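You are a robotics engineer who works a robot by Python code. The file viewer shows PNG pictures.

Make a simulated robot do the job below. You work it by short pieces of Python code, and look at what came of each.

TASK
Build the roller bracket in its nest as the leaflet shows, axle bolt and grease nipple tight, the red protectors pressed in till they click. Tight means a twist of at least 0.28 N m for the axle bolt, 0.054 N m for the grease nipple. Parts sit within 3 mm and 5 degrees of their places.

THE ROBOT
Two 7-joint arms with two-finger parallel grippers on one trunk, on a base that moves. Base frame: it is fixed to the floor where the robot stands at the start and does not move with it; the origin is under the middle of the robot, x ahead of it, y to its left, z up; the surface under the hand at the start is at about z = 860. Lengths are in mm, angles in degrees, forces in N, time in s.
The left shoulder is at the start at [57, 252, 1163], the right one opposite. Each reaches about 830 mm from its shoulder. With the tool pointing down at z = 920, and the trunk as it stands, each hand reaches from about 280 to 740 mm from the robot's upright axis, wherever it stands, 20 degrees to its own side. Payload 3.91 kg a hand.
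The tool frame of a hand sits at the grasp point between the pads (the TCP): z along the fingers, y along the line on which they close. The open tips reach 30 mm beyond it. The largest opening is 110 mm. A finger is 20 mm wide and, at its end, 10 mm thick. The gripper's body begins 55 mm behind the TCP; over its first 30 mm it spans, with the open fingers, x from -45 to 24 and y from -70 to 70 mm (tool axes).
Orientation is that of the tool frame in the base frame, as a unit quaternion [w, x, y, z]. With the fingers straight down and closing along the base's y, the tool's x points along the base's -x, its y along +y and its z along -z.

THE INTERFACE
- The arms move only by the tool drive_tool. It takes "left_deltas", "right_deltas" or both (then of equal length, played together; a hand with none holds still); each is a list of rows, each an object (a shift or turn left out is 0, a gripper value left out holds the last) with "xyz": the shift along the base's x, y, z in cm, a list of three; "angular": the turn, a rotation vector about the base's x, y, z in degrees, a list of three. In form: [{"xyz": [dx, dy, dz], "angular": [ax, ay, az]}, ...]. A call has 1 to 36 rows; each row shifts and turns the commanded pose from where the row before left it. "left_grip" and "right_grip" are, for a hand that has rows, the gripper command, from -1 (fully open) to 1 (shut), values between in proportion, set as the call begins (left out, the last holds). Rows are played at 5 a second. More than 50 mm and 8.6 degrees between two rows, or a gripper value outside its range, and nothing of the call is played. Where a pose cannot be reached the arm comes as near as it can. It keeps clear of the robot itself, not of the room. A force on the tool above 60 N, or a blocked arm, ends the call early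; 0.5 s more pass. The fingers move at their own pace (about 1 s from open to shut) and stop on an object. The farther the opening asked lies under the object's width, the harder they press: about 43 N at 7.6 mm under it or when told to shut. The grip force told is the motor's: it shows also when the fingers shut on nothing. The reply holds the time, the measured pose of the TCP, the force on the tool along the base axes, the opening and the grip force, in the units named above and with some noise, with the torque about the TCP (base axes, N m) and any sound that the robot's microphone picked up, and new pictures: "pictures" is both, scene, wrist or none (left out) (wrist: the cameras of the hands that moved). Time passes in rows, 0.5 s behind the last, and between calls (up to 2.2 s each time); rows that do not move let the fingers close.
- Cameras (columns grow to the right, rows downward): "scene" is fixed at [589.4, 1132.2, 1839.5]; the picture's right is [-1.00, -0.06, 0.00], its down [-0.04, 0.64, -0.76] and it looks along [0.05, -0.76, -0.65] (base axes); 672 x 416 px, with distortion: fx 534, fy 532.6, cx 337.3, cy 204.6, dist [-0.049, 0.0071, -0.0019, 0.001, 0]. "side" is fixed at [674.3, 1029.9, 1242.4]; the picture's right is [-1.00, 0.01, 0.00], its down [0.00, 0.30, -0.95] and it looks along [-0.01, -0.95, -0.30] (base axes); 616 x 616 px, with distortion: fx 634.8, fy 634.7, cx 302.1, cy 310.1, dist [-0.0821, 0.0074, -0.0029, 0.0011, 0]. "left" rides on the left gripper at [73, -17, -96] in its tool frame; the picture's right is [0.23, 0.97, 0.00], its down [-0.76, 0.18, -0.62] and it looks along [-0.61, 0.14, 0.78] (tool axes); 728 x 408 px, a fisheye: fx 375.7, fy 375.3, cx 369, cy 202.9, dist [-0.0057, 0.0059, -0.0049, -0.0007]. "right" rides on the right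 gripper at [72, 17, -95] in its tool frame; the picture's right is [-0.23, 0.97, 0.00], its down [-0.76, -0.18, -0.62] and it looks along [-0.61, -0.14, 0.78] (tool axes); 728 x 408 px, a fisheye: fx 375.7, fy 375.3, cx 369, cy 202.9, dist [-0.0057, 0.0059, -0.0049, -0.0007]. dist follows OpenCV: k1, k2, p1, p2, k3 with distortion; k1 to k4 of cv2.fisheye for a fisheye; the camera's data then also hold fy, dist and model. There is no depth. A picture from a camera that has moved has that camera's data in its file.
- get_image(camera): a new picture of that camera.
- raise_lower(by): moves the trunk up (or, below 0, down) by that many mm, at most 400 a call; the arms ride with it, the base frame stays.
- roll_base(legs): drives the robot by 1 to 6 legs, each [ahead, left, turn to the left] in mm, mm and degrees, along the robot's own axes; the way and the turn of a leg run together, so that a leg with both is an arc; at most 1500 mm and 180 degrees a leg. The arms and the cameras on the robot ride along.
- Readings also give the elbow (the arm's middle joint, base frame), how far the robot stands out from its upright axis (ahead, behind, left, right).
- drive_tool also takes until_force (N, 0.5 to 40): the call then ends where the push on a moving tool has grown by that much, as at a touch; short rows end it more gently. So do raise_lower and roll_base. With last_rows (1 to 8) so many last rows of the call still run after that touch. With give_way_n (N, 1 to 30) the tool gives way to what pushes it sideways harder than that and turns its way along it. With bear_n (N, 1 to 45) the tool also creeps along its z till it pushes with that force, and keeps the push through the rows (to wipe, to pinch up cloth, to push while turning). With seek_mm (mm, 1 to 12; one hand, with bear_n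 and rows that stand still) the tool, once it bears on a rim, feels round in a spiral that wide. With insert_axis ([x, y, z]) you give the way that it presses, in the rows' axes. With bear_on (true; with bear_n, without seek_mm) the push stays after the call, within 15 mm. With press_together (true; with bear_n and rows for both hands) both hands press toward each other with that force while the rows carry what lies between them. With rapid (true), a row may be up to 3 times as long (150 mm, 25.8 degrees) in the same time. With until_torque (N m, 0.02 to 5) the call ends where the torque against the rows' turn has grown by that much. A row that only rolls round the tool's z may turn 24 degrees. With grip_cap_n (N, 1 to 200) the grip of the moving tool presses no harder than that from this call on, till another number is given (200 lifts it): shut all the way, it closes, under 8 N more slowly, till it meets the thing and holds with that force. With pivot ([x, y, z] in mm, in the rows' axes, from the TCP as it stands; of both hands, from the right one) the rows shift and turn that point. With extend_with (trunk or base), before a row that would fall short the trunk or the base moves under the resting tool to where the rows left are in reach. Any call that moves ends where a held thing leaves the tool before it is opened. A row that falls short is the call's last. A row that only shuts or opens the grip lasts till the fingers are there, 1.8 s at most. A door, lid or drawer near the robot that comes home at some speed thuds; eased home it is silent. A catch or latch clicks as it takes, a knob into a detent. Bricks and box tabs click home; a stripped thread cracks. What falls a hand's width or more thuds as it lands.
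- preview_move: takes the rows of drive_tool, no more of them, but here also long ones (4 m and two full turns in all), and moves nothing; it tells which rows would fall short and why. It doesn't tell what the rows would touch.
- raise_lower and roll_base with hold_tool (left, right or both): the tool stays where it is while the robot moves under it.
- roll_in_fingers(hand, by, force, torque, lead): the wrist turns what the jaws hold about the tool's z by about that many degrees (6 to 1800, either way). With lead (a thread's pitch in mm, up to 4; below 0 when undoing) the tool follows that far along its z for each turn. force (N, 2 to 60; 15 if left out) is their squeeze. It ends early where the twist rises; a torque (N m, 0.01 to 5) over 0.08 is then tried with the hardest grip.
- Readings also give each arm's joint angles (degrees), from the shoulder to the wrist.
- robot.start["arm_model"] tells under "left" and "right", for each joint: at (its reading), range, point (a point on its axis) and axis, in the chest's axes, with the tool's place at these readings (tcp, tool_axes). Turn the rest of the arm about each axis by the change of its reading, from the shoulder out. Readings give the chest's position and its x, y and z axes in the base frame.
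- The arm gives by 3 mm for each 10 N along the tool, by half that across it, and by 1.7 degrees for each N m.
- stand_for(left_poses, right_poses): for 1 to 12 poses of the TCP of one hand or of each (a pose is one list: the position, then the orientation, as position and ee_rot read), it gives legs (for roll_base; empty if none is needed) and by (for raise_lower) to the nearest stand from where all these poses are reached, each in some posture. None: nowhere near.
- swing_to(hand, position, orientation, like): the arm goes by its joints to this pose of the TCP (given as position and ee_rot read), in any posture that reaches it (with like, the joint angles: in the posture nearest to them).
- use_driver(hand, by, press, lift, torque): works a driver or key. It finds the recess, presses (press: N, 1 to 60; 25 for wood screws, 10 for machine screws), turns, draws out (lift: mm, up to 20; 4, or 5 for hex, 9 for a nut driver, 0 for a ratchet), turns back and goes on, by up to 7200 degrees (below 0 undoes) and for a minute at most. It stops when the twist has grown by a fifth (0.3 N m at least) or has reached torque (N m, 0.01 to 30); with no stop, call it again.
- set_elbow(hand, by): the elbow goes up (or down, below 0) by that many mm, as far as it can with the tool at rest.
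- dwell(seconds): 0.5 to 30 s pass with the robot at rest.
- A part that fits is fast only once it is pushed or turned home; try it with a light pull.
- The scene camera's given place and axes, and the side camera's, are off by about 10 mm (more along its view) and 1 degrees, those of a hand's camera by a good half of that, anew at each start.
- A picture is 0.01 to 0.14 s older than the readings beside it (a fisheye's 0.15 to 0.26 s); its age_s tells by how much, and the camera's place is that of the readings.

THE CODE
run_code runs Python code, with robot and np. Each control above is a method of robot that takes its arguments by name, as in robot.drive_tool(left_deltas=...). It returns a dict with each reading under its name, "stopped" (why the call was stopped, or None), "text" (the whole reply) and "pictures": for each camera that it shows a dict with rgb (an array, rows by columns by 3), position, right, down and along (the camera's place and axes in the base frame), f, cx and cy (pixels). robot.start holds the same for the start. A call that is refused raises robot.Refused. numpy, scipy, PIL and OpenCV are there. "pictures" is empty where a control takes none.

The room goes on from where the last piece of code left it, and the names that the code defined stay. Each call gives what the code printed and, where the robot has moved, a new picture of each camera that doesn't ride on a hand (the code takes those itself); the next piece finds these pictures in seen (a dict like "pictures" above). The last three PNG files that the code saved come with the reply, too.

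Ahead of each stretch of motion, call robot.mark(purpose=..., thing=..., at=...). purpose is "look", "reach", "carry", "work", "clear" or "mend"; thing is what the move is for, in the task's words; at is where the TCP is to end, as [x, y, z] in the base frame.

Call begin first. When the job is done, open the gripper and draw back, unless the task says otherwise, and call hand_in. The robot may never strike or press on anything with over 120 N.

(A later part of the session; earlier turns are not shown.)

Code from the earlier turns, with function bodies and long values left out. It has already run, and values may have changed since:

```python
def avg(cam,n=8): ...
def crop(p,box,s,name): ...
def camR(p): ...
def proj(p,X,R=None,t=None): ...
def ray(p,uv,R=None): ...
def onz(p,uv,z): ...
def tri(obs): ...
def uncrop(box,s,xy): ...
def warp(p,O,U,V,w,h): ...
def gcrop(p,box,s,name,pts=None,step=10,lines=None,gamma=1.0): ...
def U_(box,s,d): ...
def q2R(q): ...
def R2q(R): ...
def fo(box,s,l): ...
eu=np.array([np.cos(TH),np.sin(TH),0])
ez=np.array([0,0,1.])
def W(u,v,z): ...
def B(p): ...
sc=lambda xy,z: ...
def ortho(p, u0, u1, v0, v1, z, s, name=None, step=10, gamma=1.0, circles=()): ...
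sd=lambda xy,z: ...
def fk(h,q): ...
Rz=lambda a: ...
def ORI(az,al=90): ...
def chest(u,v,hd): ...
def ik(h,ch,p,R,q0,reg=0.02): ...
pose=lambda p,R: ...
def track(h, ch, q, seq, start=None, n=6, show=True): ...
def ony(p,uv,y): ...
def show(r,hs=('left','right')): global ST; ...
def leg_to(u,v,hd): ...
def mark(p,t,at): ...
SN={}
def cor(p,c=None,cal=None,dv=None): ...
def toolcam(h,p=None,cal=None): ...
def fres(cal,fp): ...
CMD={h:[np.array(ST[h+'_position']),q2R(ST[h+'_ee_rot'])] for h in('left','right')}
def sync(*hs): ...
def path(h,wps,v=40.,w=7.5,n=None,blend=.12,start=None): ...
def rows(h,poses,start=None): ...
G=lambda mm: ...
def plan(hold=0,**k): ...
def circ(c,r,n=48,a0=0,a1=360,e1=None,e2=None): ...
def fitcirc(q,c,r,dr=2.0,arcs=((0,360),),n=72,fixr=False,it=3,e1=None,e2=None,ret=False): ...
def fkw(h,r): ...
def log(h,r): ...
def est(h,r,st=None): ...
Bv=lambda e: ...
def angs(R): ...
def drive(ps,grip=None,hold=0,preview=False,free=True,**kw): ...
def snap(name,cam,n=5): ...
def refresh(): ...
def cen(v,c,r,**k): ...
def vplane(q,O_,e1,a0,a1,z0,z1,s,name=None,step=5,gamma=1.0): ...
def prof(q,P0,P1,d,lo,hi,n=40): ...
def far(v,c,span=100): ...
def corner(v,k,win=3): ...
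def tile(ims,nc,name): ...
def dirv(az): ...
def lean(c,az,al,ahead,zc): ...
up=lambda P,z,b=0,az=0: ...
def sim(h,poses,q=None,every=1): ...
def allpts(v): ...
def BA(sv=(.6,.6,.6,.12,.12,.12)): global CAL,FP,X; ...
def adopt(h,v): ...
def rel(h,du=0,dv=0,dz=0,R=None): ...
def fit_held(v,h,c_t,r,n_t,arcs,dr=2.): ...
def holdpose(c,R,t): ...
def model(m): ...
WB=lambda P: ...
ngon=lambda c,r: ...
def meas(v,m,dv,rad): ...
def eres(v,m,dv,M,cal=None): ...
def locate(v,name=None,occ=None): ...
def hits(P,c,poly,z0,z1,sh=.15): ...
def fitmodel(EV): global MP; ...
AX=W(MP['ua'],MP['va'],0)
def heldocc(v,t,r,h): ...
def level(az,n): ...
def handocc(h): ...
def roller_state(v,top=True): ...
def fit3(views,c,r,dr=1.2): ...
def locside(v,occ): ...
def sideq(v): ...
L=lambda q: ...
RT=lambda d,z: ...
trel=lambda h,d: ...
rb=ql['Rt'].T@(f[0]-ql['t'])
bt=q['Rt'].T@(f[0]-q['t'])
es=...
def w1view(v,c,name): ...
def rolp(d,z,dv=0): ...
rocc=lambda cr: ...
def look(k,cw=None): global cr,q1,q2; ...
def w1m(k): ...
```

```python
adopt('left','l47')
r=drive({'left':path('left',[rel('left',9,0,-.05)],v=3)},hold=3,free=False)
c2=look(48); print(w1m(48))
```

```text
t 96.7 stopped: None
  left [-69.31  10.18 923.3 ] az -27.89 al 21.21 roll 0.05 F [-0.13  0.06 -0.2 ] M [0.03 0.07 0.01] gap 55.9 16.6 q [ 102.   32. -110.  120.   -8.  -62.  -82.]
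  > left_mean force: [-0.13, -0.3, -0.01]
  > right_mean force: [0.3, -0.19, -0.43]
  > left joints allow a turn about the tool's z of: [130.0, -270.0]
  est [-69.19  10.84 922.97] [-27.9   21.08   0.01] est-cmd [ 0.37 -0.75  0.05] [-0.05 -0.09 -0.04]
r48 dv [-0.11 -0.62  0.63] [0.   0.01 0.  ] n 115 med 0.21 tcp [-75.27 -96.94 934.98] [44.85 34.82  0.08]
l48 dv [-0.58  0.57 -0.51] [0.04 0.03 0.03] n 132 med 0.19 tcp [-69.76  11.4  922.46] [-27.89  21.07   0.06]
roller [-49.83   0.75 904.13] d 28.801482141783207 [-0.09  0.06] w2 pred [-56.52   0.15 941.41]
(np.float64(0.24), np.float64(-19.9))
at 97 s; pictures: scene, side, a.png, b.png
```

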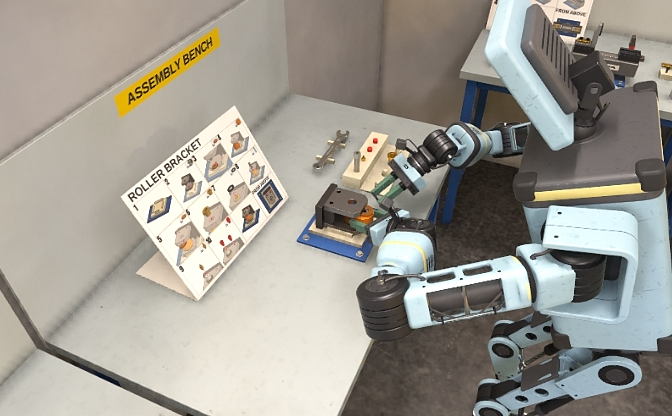

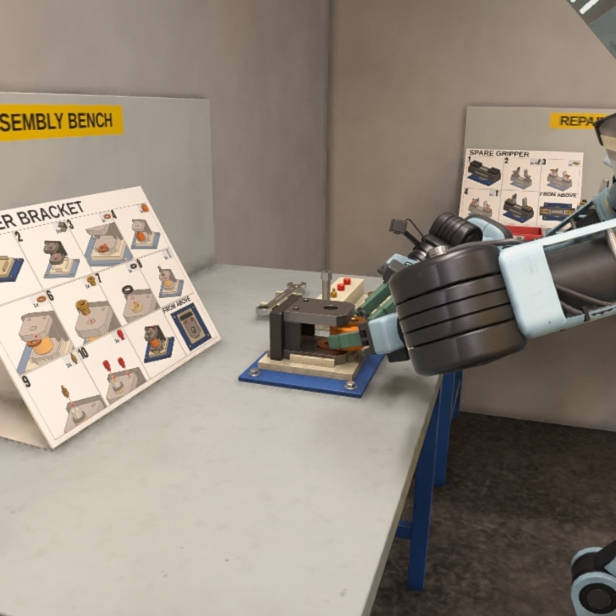

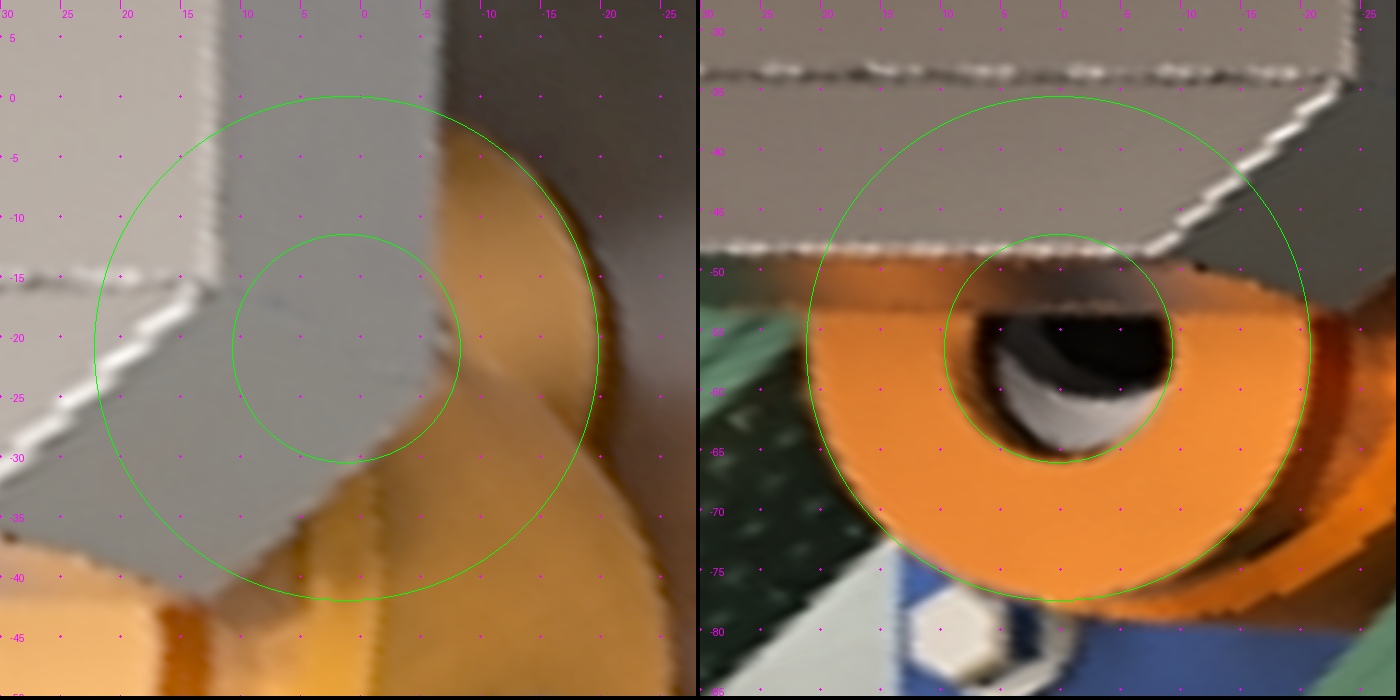

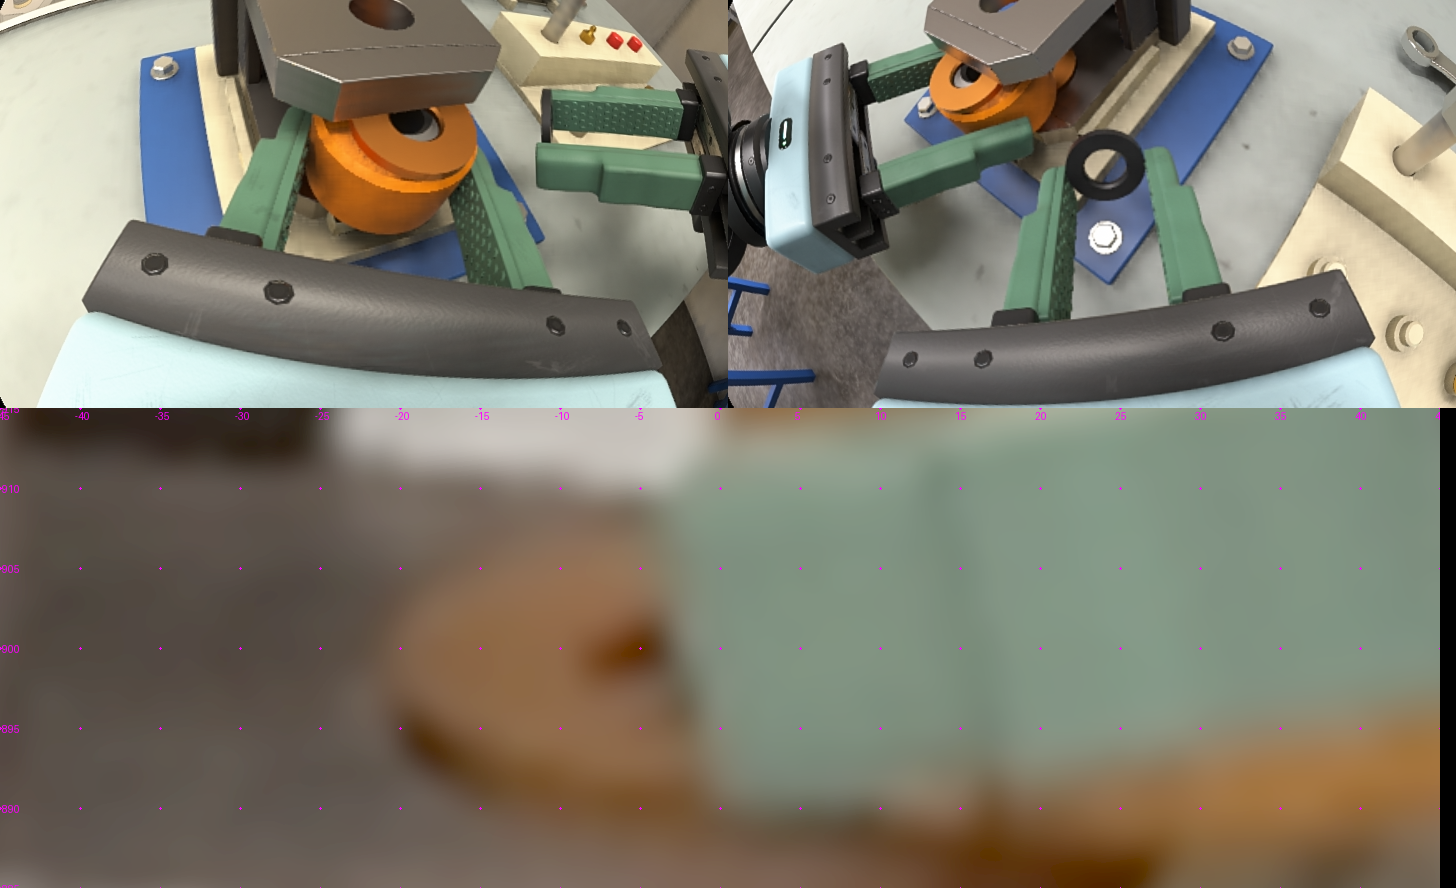

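```python
adopt('left','l48')
tg=lambda d,z:(AX*[1,1,0]-eu*d+ez*z-CMD['left'][1]@rb,CMD['left'][1])
r=drive({'left':path('left',[tg(12,904.5)],v=5)},hold=2,free=False)
c2=look(49); m=w1m(49); print(m)
if abs(m[1]+19.9)<.6:
    adopt('left','l49')
    r=drive({'left':path('left',[tg(-.1,904.45)],v=4)},hold=3,free=False)
    c2=look(50); print(w1m(50))
```

```text
t 98.2 stopped: None
  left [-51.53  12.28 922.8 ] az -27.89 al 21.21 roll 0.05 F [-0.07  0.19 -0.7 ] M [0.08 0.06 0.  ] gap 55.9 17.0 q [ 102.   32. -109.  118.   -6.  -59.  -82.]
  > left_mean force: [0.05, 0.16, -0.18]
  > right_mean force: [0.45, 0.11, -0.66]
  > left joints allow a turn about the tool's z of: [130.0, -270.0]
  est [-51.65  11.61 923.8 ] [-27.88  21.07  -0.  ] est-cmd [ 1.31 -0.2   0.97] [ 0.04 -0.05  0.  ]
r49 dv [-0.12 -0.57  0.68] [-0.    0.02  0.  ] n 122 med 0.2 tcp [-75.29 -96.89 935.01] [44.85 34.84  0.08]
l49 dv [-1.01  0.58 -0.83] [0.03 0.03 0.07] n 151 med 0.26 tcp [-52.66  12.19 922.97] [-27.86  21.11   0.03]
roller [-32.72   1.56 904.63] d 11.696562802925737 [-0.07  0.01] w2 pred [-39.4    0.93 941.9 ]
(np.float64(-1.4), np.float64(-30.0))
at 98 s; pictures: scene, side, a.png, b.png
```

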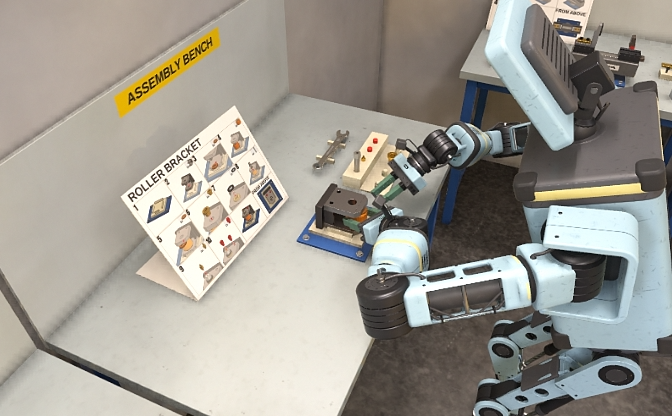

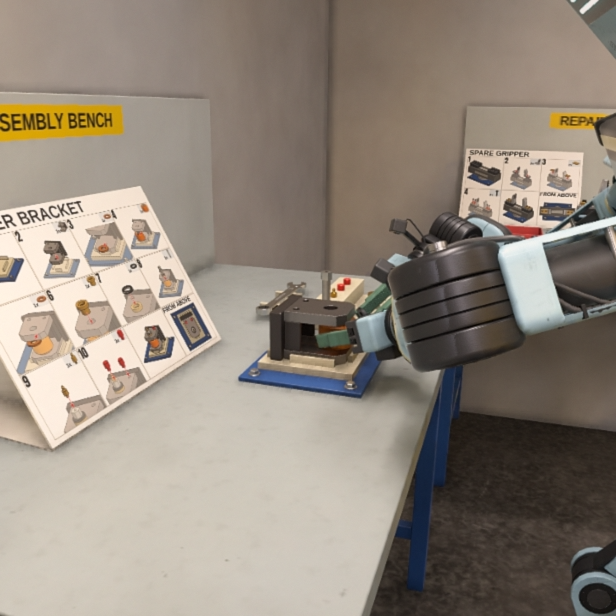

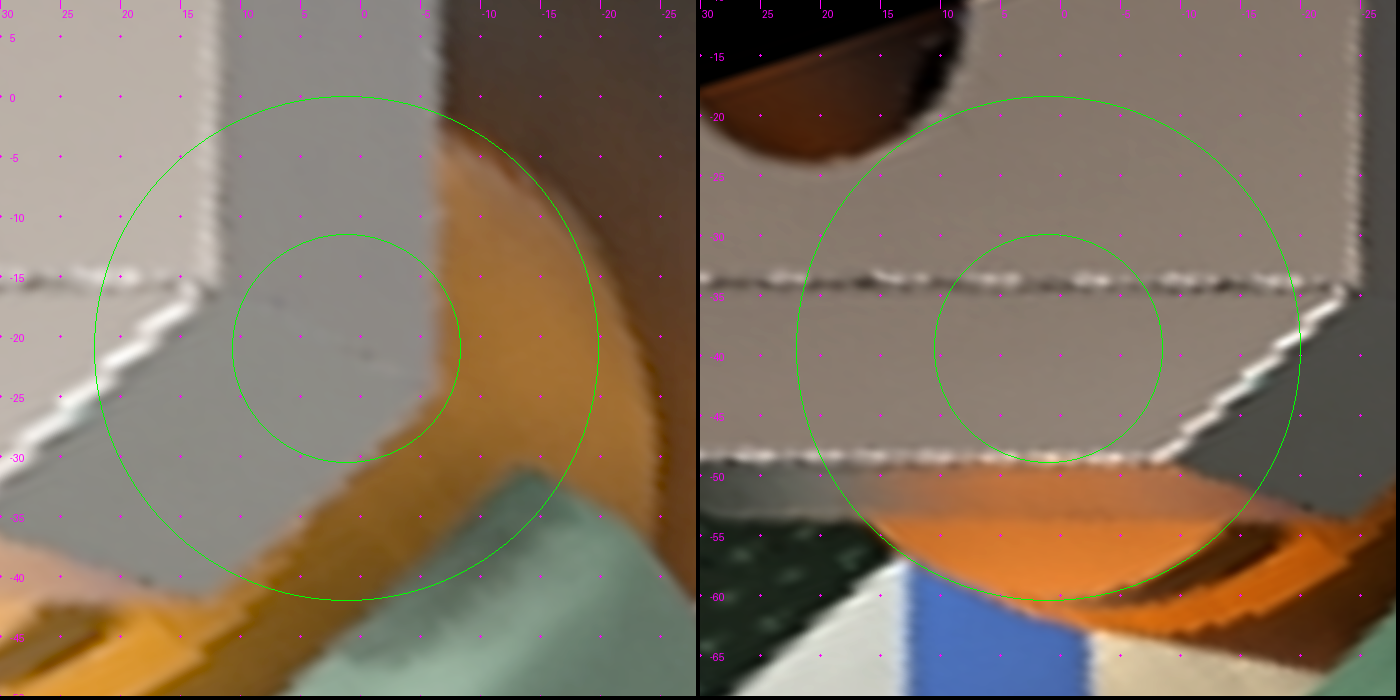

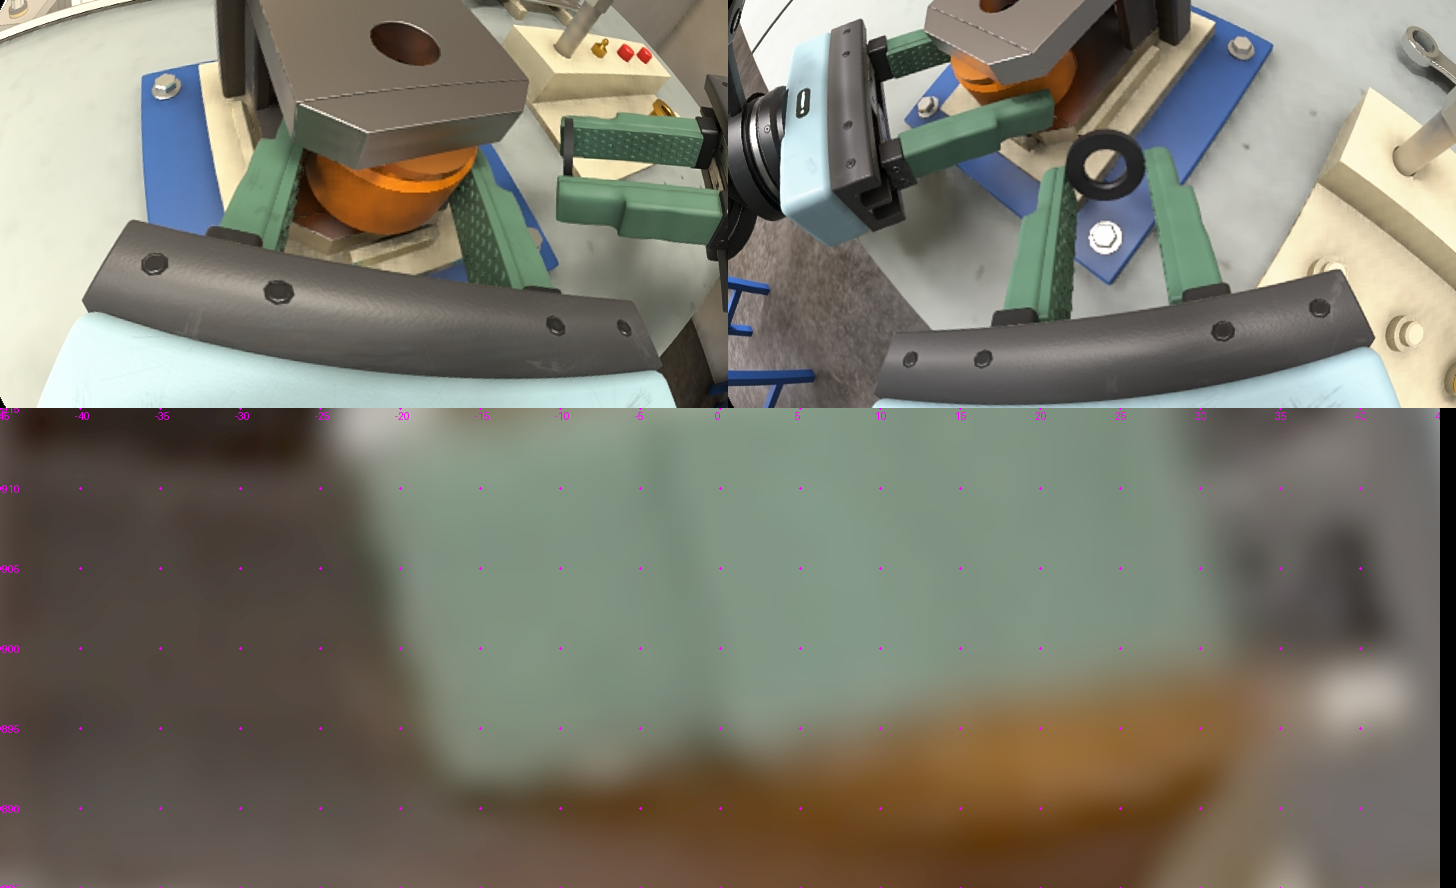

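```python
adopt('left','l49')
r=drive({'left':path('left',[tg(0,904.45)],v=4)},hold=3,free=False)
c2=look(50)
```

```text
t 99.9 stopped: None
  left [-40.4    9.77 923.7 ] az -27.99 al 21.47 roll 0.09 F [-0.11 -1.2   0.  ] M [ 0.01  0.07 -0.02] gap 55.9 16.6 q [ 103.   31. -109.  115.   -6.  -57.  -82.]
  > left_mean force: [0.22, -0.21, 0.34]
  > right_mean force: [0.08, -0.17, -0.22]
  > left joints allow a turn about the tool's z of: [130.0, -270.0]
  est [-40.65  10.36 923.51] [-27.95  21.28   0.11] est-cmd [ 0.31 -1.41  0.72] [ 0.07  0.17 -0.09]
r50 dv [ 0.21 -0.81  0.5 ] [-0.01  0.03  0.  ] n 139 med 0.21 tcp [-75.26 -96.96 934.91] [44.87 34.83  0.05]
l50 dv [-0.15  0.8  -0.57] [0.01 0.02 0.06] n 161 med 0.19 tcp [-40.8   11.16 922.94] [-27.92  21.29   0.1 ]
roller [-20.93   0.52 904.53] d -0.09461894263521486 [ 0.11 -0.01] w2 pred [-27.49  -0.13 941.83]
at 100 s; pictures: scene, side, a.png, b.png
```

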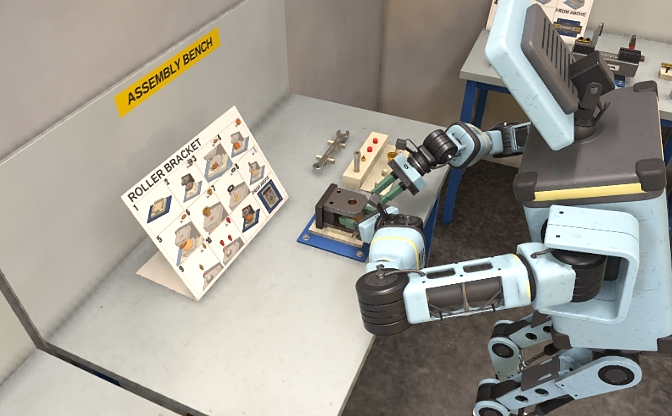

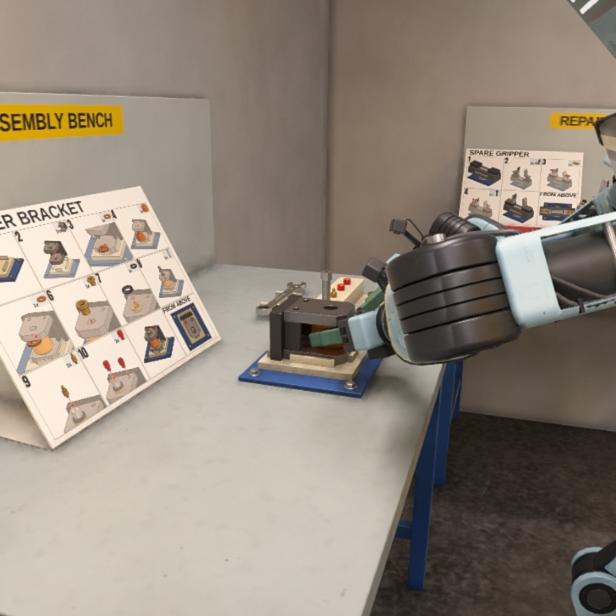

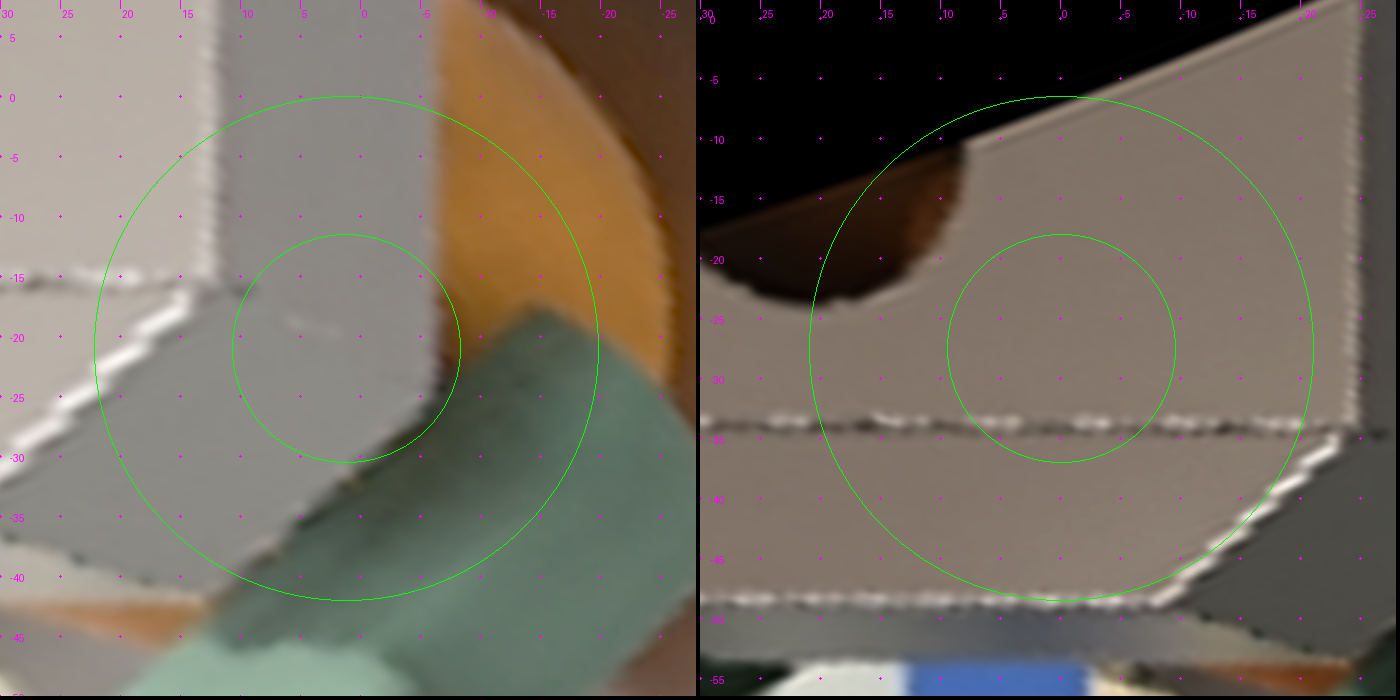

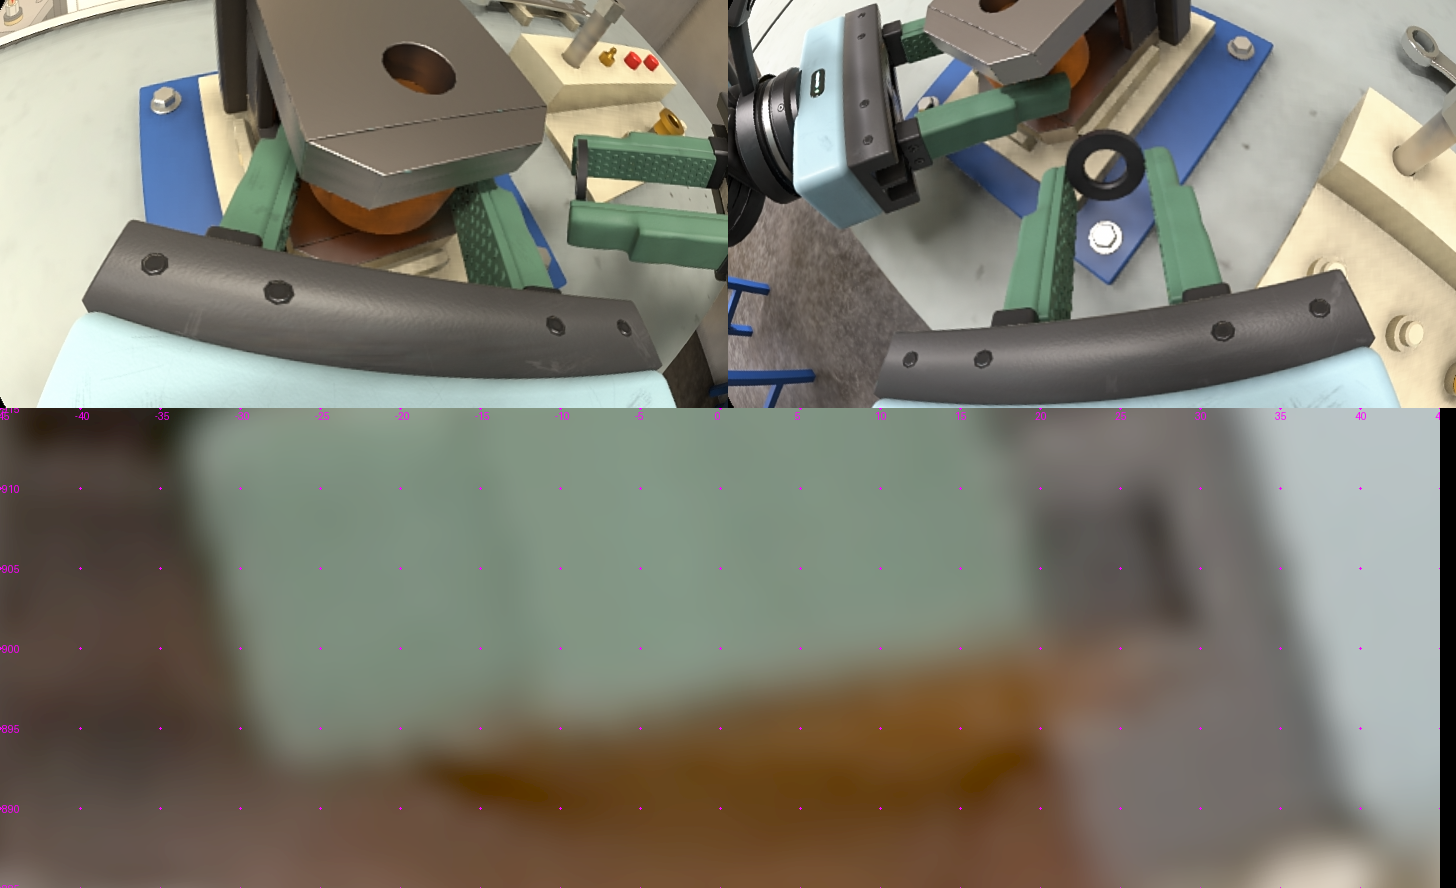

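```python
adopt('left','l50'); adopt('right','r50')
r=drive({'left':[rel('left',-.1,.5,-.2),rel('left',-.1,.55,-.8)]},hold=3,free=False)
c2=look(51)
adopt('left','l51')
Pb=up(tuple(CMD['left']),3,48,-28); Pk=(W(-118,145,965),ORI(-42,9))
pl=[tuple(CMD['left'])]*3+path('left',[up(tuple(CMD['left']),1,25,-28),up(tuple(CMD['left']),4,72,-28),Pk],v=22,blend=.08)
pd=(AX-c2)*[1,1,0]; pd/=np.linalg.norm(pd); print('push dir',Bv(pd))
RV=ORI(0,90)
bw=lambda r_,z:holdpose(AX*[1,1,0]-pd*r_+ez*z,RV,bt)
pr=[tuple(CMD['right'])]*6+path('right',[(W(-90,-50,962),ORI(15,72)),bw(53,940.6)],v=25)
print(len(pl),len(pr)); 
for i in range(max(len(pl),len(pr))): print(B(pl[min(i,len(pl)-1)][0]),B(pr[min(i,len(pr)-1)][0]),angs(pr[min(i,len(pr)-1)][1]))
drive({'left':pl,'right':pr},hold=2,preview=True)
print(sim('left',pl)); print(sim('right',pr))
```

```text
t 101.0 stopped: None
  left [-40.23  11.1  921.4 ] az -27.85 al 21.27 roll 0.07 F [0.03 0.54 0.7 ] M [0.04 0.03 0.02] gap 55.9 16.2 q [ 103.   31. -110.  115.   -6.  -57.  -82.]
  > left_mean force: [0.17, -0.04, -0.19]
  > right_mean force: [0.03, 0.02, -0.04]
  > left joints allow a turn about the tool's z of: [130.0, -270.0]
  est [-40.4   11.51 921.93] [-27.87  21.37   0.12] est-cmd [ 0.5  -0.2  -0.21] [0.04 0.08 0.05]
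r51 dv [ 0.18 -0.75  0.5 ] [-0.01  0.02 -0.  ] n 139 med 0.2 tcp [-75.27 -96.9  934.93] [44.86 34.82  0.06]
l51 dv [-0.36  0.44  0.39] [-0.    0.01  0.04] n 162 med 0.18 tcp [-40.76  11.95 922.32] [-27.87  21.29   0.09]
roller [-20.88   1.33 903.91] d -0.14508441683164008 [ 0.11 -0.02] w2 pred [-27.44   0.68 941.21]
push dir [ 1.    0.07 -0.  ]
13 18
[-40.76  11.95 922.32] [-75.26 -96.96 934.91] [44.87 34.83  0.05]
[-40.76  11.95 922.32] [-75.26 -96.96 934.91] [44.87 34.83  0.05]
[-40.76  11.95 922.32] [-75.26 -96.96 934.91] [44.87 34.83  0.05]
[-48.3   15.96 922.66] [-75.26 -96.96 934.91] [44.87 34.83  0.05]
[-63.38  23.98 923.45] [-75.26 -96.96 934.91] [44.87 34.83  0.05]
[-82.21  33.99 924.72] [-75.26 -96.96 934.91] [44.87 34.83  0.05]
[-99.27  45.07 926.78] [-76.1  -94.26 936.47] [43.2  36.92 -0.47]
[-106.57   62.05  932.67] [-77.8  -88.86 939.58] [39.82 41.15 -1.35]
[-109.29   81.8   940.37] [-79.92 -82.12 943.47] [35.52 46.5  -2.08]
[-112.01  101.55  948.07] [-82.03 -75.37 947.36] [31.17 51.89 -2.41]
[-114.74  121.3   955.76] [-84.15 -68.63 951.25] [26.8  57.29 -2.33]
[-116.91  137.1   961.92] [-86.27 -61.88 955.14] [22.46 62.67 -1.84]
[-118.  145.  965.] [-88.04 -54.63 958.83] [18.19 68.   -0.94]
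[-118.  145.  965.] [-88.23 -45.06 961.6 ] [13.97 73.24 -0.15]
[-118.  145.  965.] [-86.74 -33.03 963.39] [ 9.61 78.48 -0.54]
[-118.  145.  965.] [-84.11 -19.35 964.52] [ 5.23 83.72 -0.54]
[-118.  145.  965.] [-82.    -8.39 965.42] [ 1.74 87.91 -0.24]
[-118.  145.  965.] [-80.95  -2.91 965.87] [-0. 90. -0.]
20 rows: every row is in reach
[-41.  12. 922.] [ 103.   31. -109.  115.   -6.  -57.  -82.] 0.0 [-233.  383. 1096.]
[-41.  12. 922.] [ 103.   31. -109.  115.   -6.  -57.  -82.] 0.0 [-233.  383. 1096.]
[-41.  12. 922.] [ 103.   31. -109.  115.   -6.  -57.  -82.] 0.0 [-233.  383. 1096.]
[-48.  16. 923.] [ 103.   32. -110.  117.   -7.  -58.  -82.] 0.0 [-235.  388. 1096.]
[-63.  24. 923.] [ 103.   34. -110.  121.   -8.  -60.  -82.] 0.0 [-241.  397. 1095.]
[-82.  34. 925.] [ 102.   36. -111.  125.   -9.  -62.  -82.] 0.0 [-248.  409. 1094.]
[-99.  45. 927.] [ 102.   39. -112.  129.  -10.  -63.  -82.] 0.0 [-256.  421. 1094.]
[-107.   62.  933.] [ 102.   44. -113.  131.  -15.  -59.  -81.] 0.0 [-273.  444. 1097.]
[-109.   82.  940.] [ 102.   50. -113.  132.  -21.  -53.  -80.] 0.0 [-296.  469. 1102.]
[-112.  102.  948.] [ 102.   55. -113.  133.  -27.  -46.  -78.] 0.0 [-320.  491. 1106.]
[-115.  121.  956.] [ 101.   61. -112.  133.  -34.  -38.  -74.] 0.0 [-347.  511. 1109.]
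[-117.  137.  962.] [  99.   65. -110.  132.  -41.  -32.  -69.] 0.0 [-369.  524. 1111.]
[-118.  145.  965.] [  98.   67. -109.  132.  -45.  -29.  -66.] 0.0 [-379.  529. 1111.]
None
[-75. -97. 935.] [  60.   38.  -48.  123. -142.   59.   20.] 0.0 [-342. -456.  948.]
[-75. -97. 935.] [  60.   38.  -48.  123. -142.   59.   20.] 0.0 [-342. -456.  948.]
[-75. -97. 935.] [  60.   38.  -48.  123. -142.   59.   20.] 0.0 [-342. -456.  948.]
[-75. -97. 935.] [  60.   38.  -48.  123. -142.   59.   20.] 0.0 [-342. -456.  948.]
[-75. -97. 935.] [  60.   38.  -48.  123. -142.   59.   20.] 0.0 [-342. -456.  948.]
[-75. -97. 935.] [  60.   38.  -48.  123. -142.   59.   20.] 0.0 [-342. -456.  948.]
[-76. -94. 936.] [  61.   36.  -48.  123. -143.   63.   22.] 0.0 [-335. -449.  948.]
[-78. -89. 940.] [  63.   33.  -49.  123. -144.   70.   26.] 0.0 [-322. -435.  949.]
[-80. -82. 943.] [  66.   30.  -50.  122. -144.   80.   31.] 0.0 [-304. -415.  952.]
[-82. -75. 947.] [  69.   26.  -51.  120. -143.   88.   36.] 0.0 [-287. -394.  957.]
[-84. -69. 951.] [  72.   22.  -52.  118. -142.   96.   41.] 0.0 [-272. -373.  963.]
[-86. -62. 955.] [  75.   18.  -52.  115. -141.  103.   45.] 0.0 [-259. -351.  970.]
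[-88. -55. 959.] [  77.   14.  -52.  111. -139.  109.   49.] 0.0 [-248. -328.  978.]
[-88. -45. 962.] [  81.   12.  -55.  106. -134.  112.   55.] 0.0 [-233. -315.  998.]
[-87. -33. 963.] [  86.   10.  -58.  100. -128.  112.   61.] 0.0 [-221. -303. 1019.]
[-84. -19. 965.] [  89.    7.  -60.   93. -122.  112.   66.] 0.0 [-212. -287. 1036.]
[-82.  -8. 965.] [  92.    5.  -62.   87. -118.  112.   69.] 0.0 [-207. -273. 1048.]
[-81.  -3. 966.] [  93.    4.  -62.   84. -116.  112.   70.] 0.0 [-205. -266. 1053.]
None
at 101 s; pictures: scene, side, a.png, b.png
```

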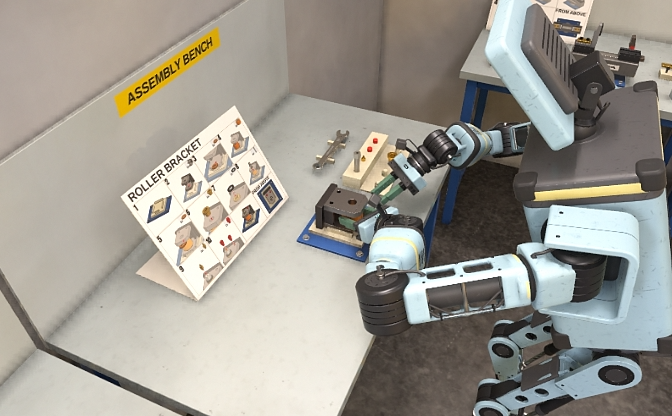

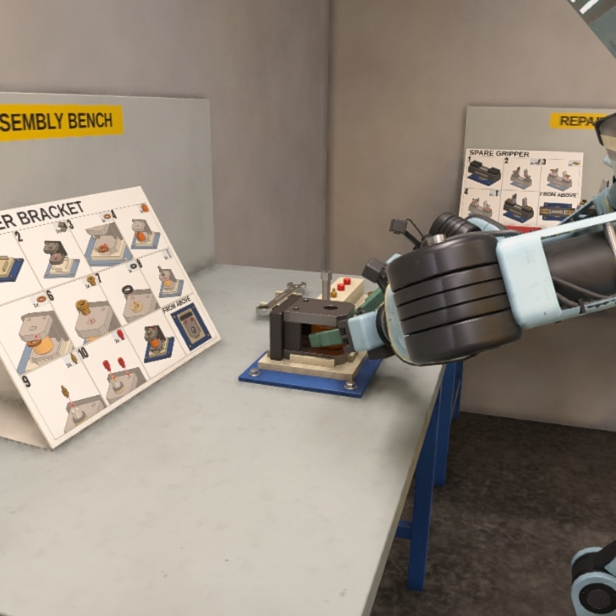

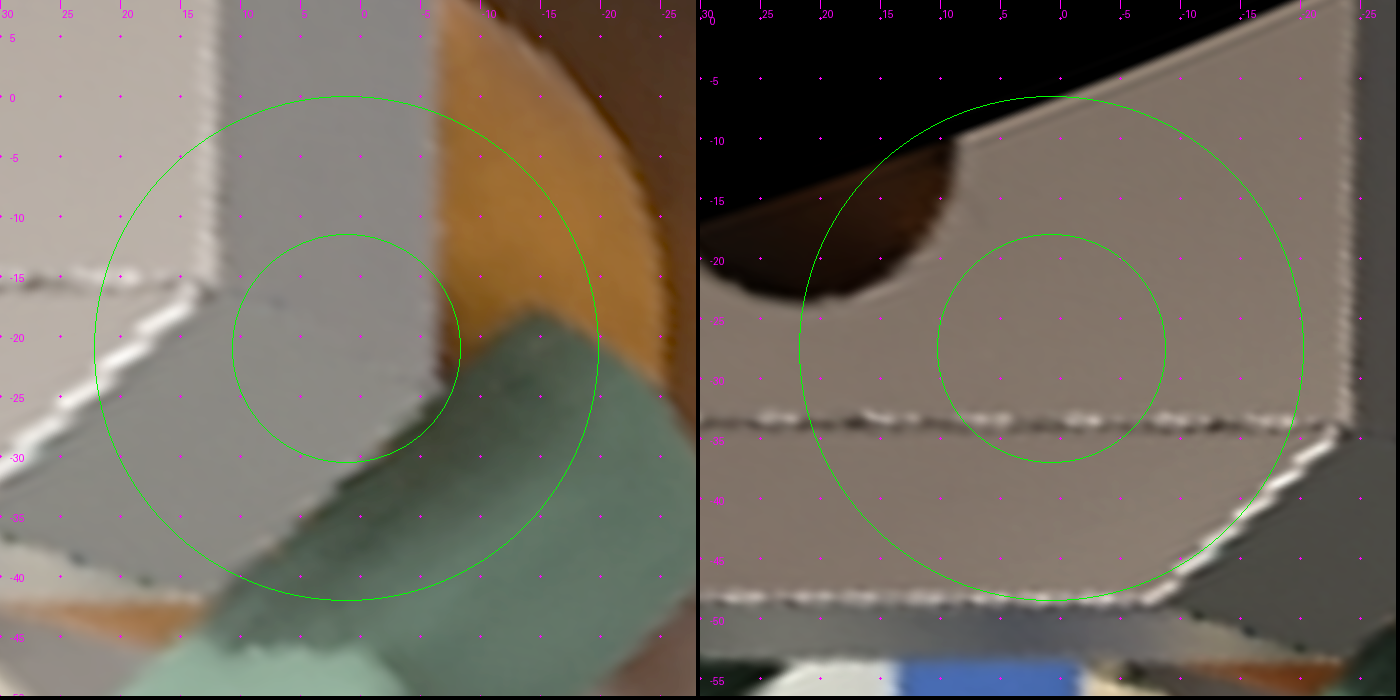

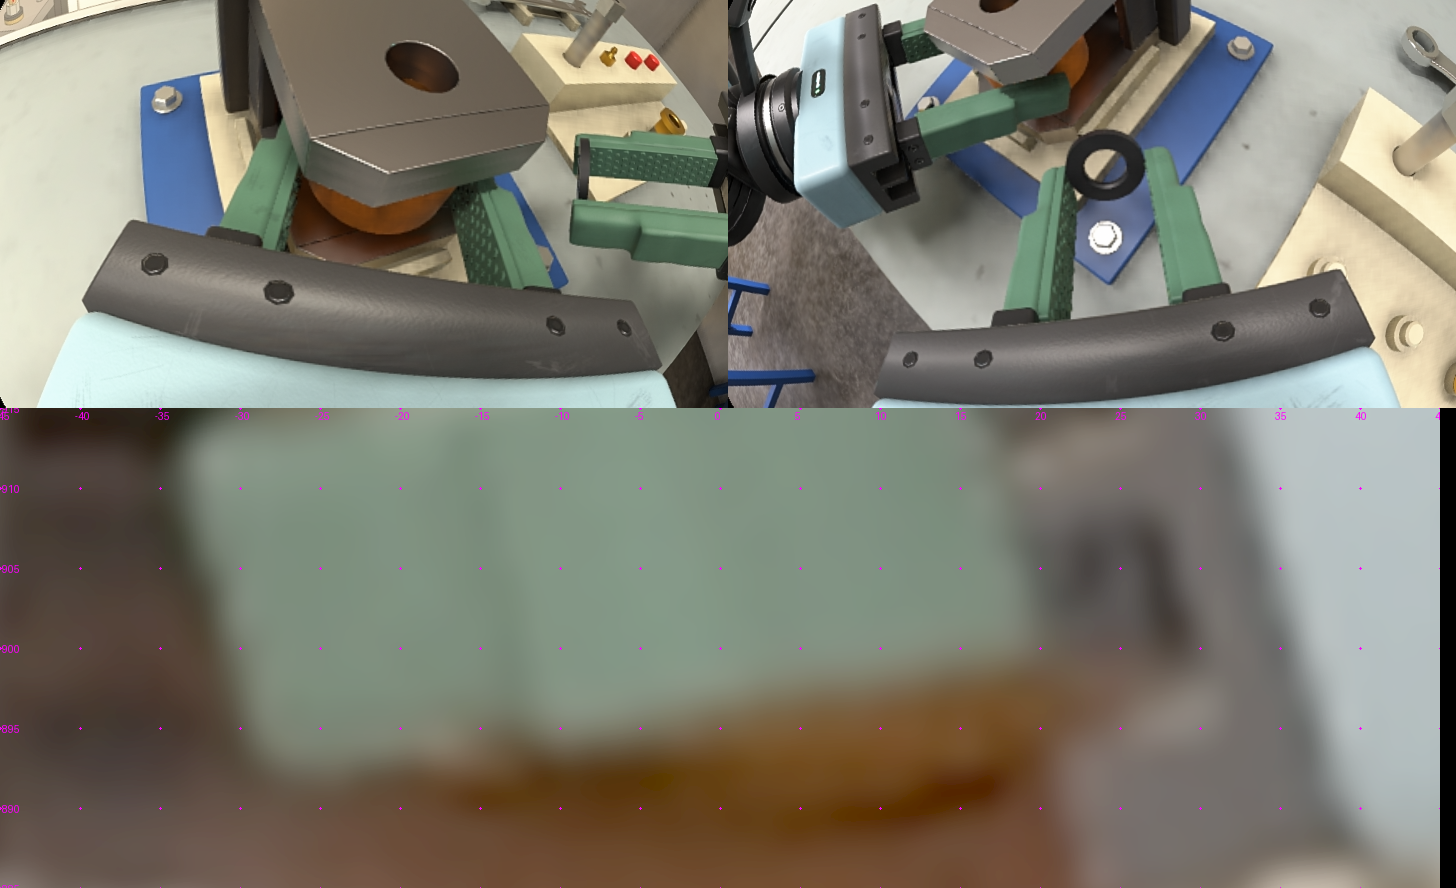

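```python
mark('clear','roller',Pk[0])
pl=[tuple(CMD['left'])]+pl; pr=[tuple(CMD['right'])]+pr
r=drive({'left':pl,'right':pr},grip={'left':68},hold=3)
snap('r52','right'); snap('l52','left'); snap('s52','side')
qr=cor(SN['r52']); cb=B(qr['t']+qr['Rt']@bt); RO=[(ngon(B(AX),31),896,941)]
q1=locate('r52','a.png',occ=RO+heldocc('r52',bt,16,4))
q2=locate('l52','b.png',occ=RO+handocc('right'))
print('black',B(q1['t']+q1['Rt']@bt))
vplane(sideq('s52'),AX,-es,-45,85,880,960,10,'c.png',gamma=.55)
```

```text
t 106.4 stopped: None
  left [-117.98  144.13  964.2 ] az -41.76 al 8.98 roll 0.09 F [ 0.61 -0.85  0.1 ] M [-0.01 -0.03  0.01] gap 67.8 0.0 q [  98.   67. -109.  132.  -45.  -30.  -66.]
  right [-80.38  -2.52 965.5 ] az -0.00 al 89.98 roll 0.11 F [ 0.54 -0.03  0.3 ] M [-0.04 -0.04 -0.01] gap 31.1 16.6 q [  97.    6.  -69.   84. -110.  107.   72.]
  > left_mean force: [0.01, -0.12, -0.17]
  > right_mean force: [-0.01, -0.1, -0.14]
  > left joints allow a turn about the tool's z of: [120.0, -360.0]
  > right joints allow a turn about the tool's z of: [100.0, -240.0]
  est [-117.81  145.29  963.7 ] [-41.87   9.01  -0.01] est-cmd [ 0.19  0.29 -1.3 ] [ 0.01 -0.    0.13]
  est [-80.71  -1.35 965.45] [-0.04 89.98  0.08] est-cmd [ 0.24  1.56 -0.42] [-0.08  0.01 -0.04]
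r52 dv [ 0.82 -1.24  1.92] [-0.01 -0.01 -0.01] n 93 med 0.58 tcp [-79.9   -2.59 967.38] [-0.04 90.02  0.06]
l52 dv [-0.45 -0.46  0.83] [-0.02  0.04 -0.01] n 236 med 0.31 tcp [-118.26  144.83  964.53] [-41.89   8.99   0.06]
black [-72.84  -2.47 942.1 ]
at 106 s; pictures: scene, side, a.png, b.png, c.png
```

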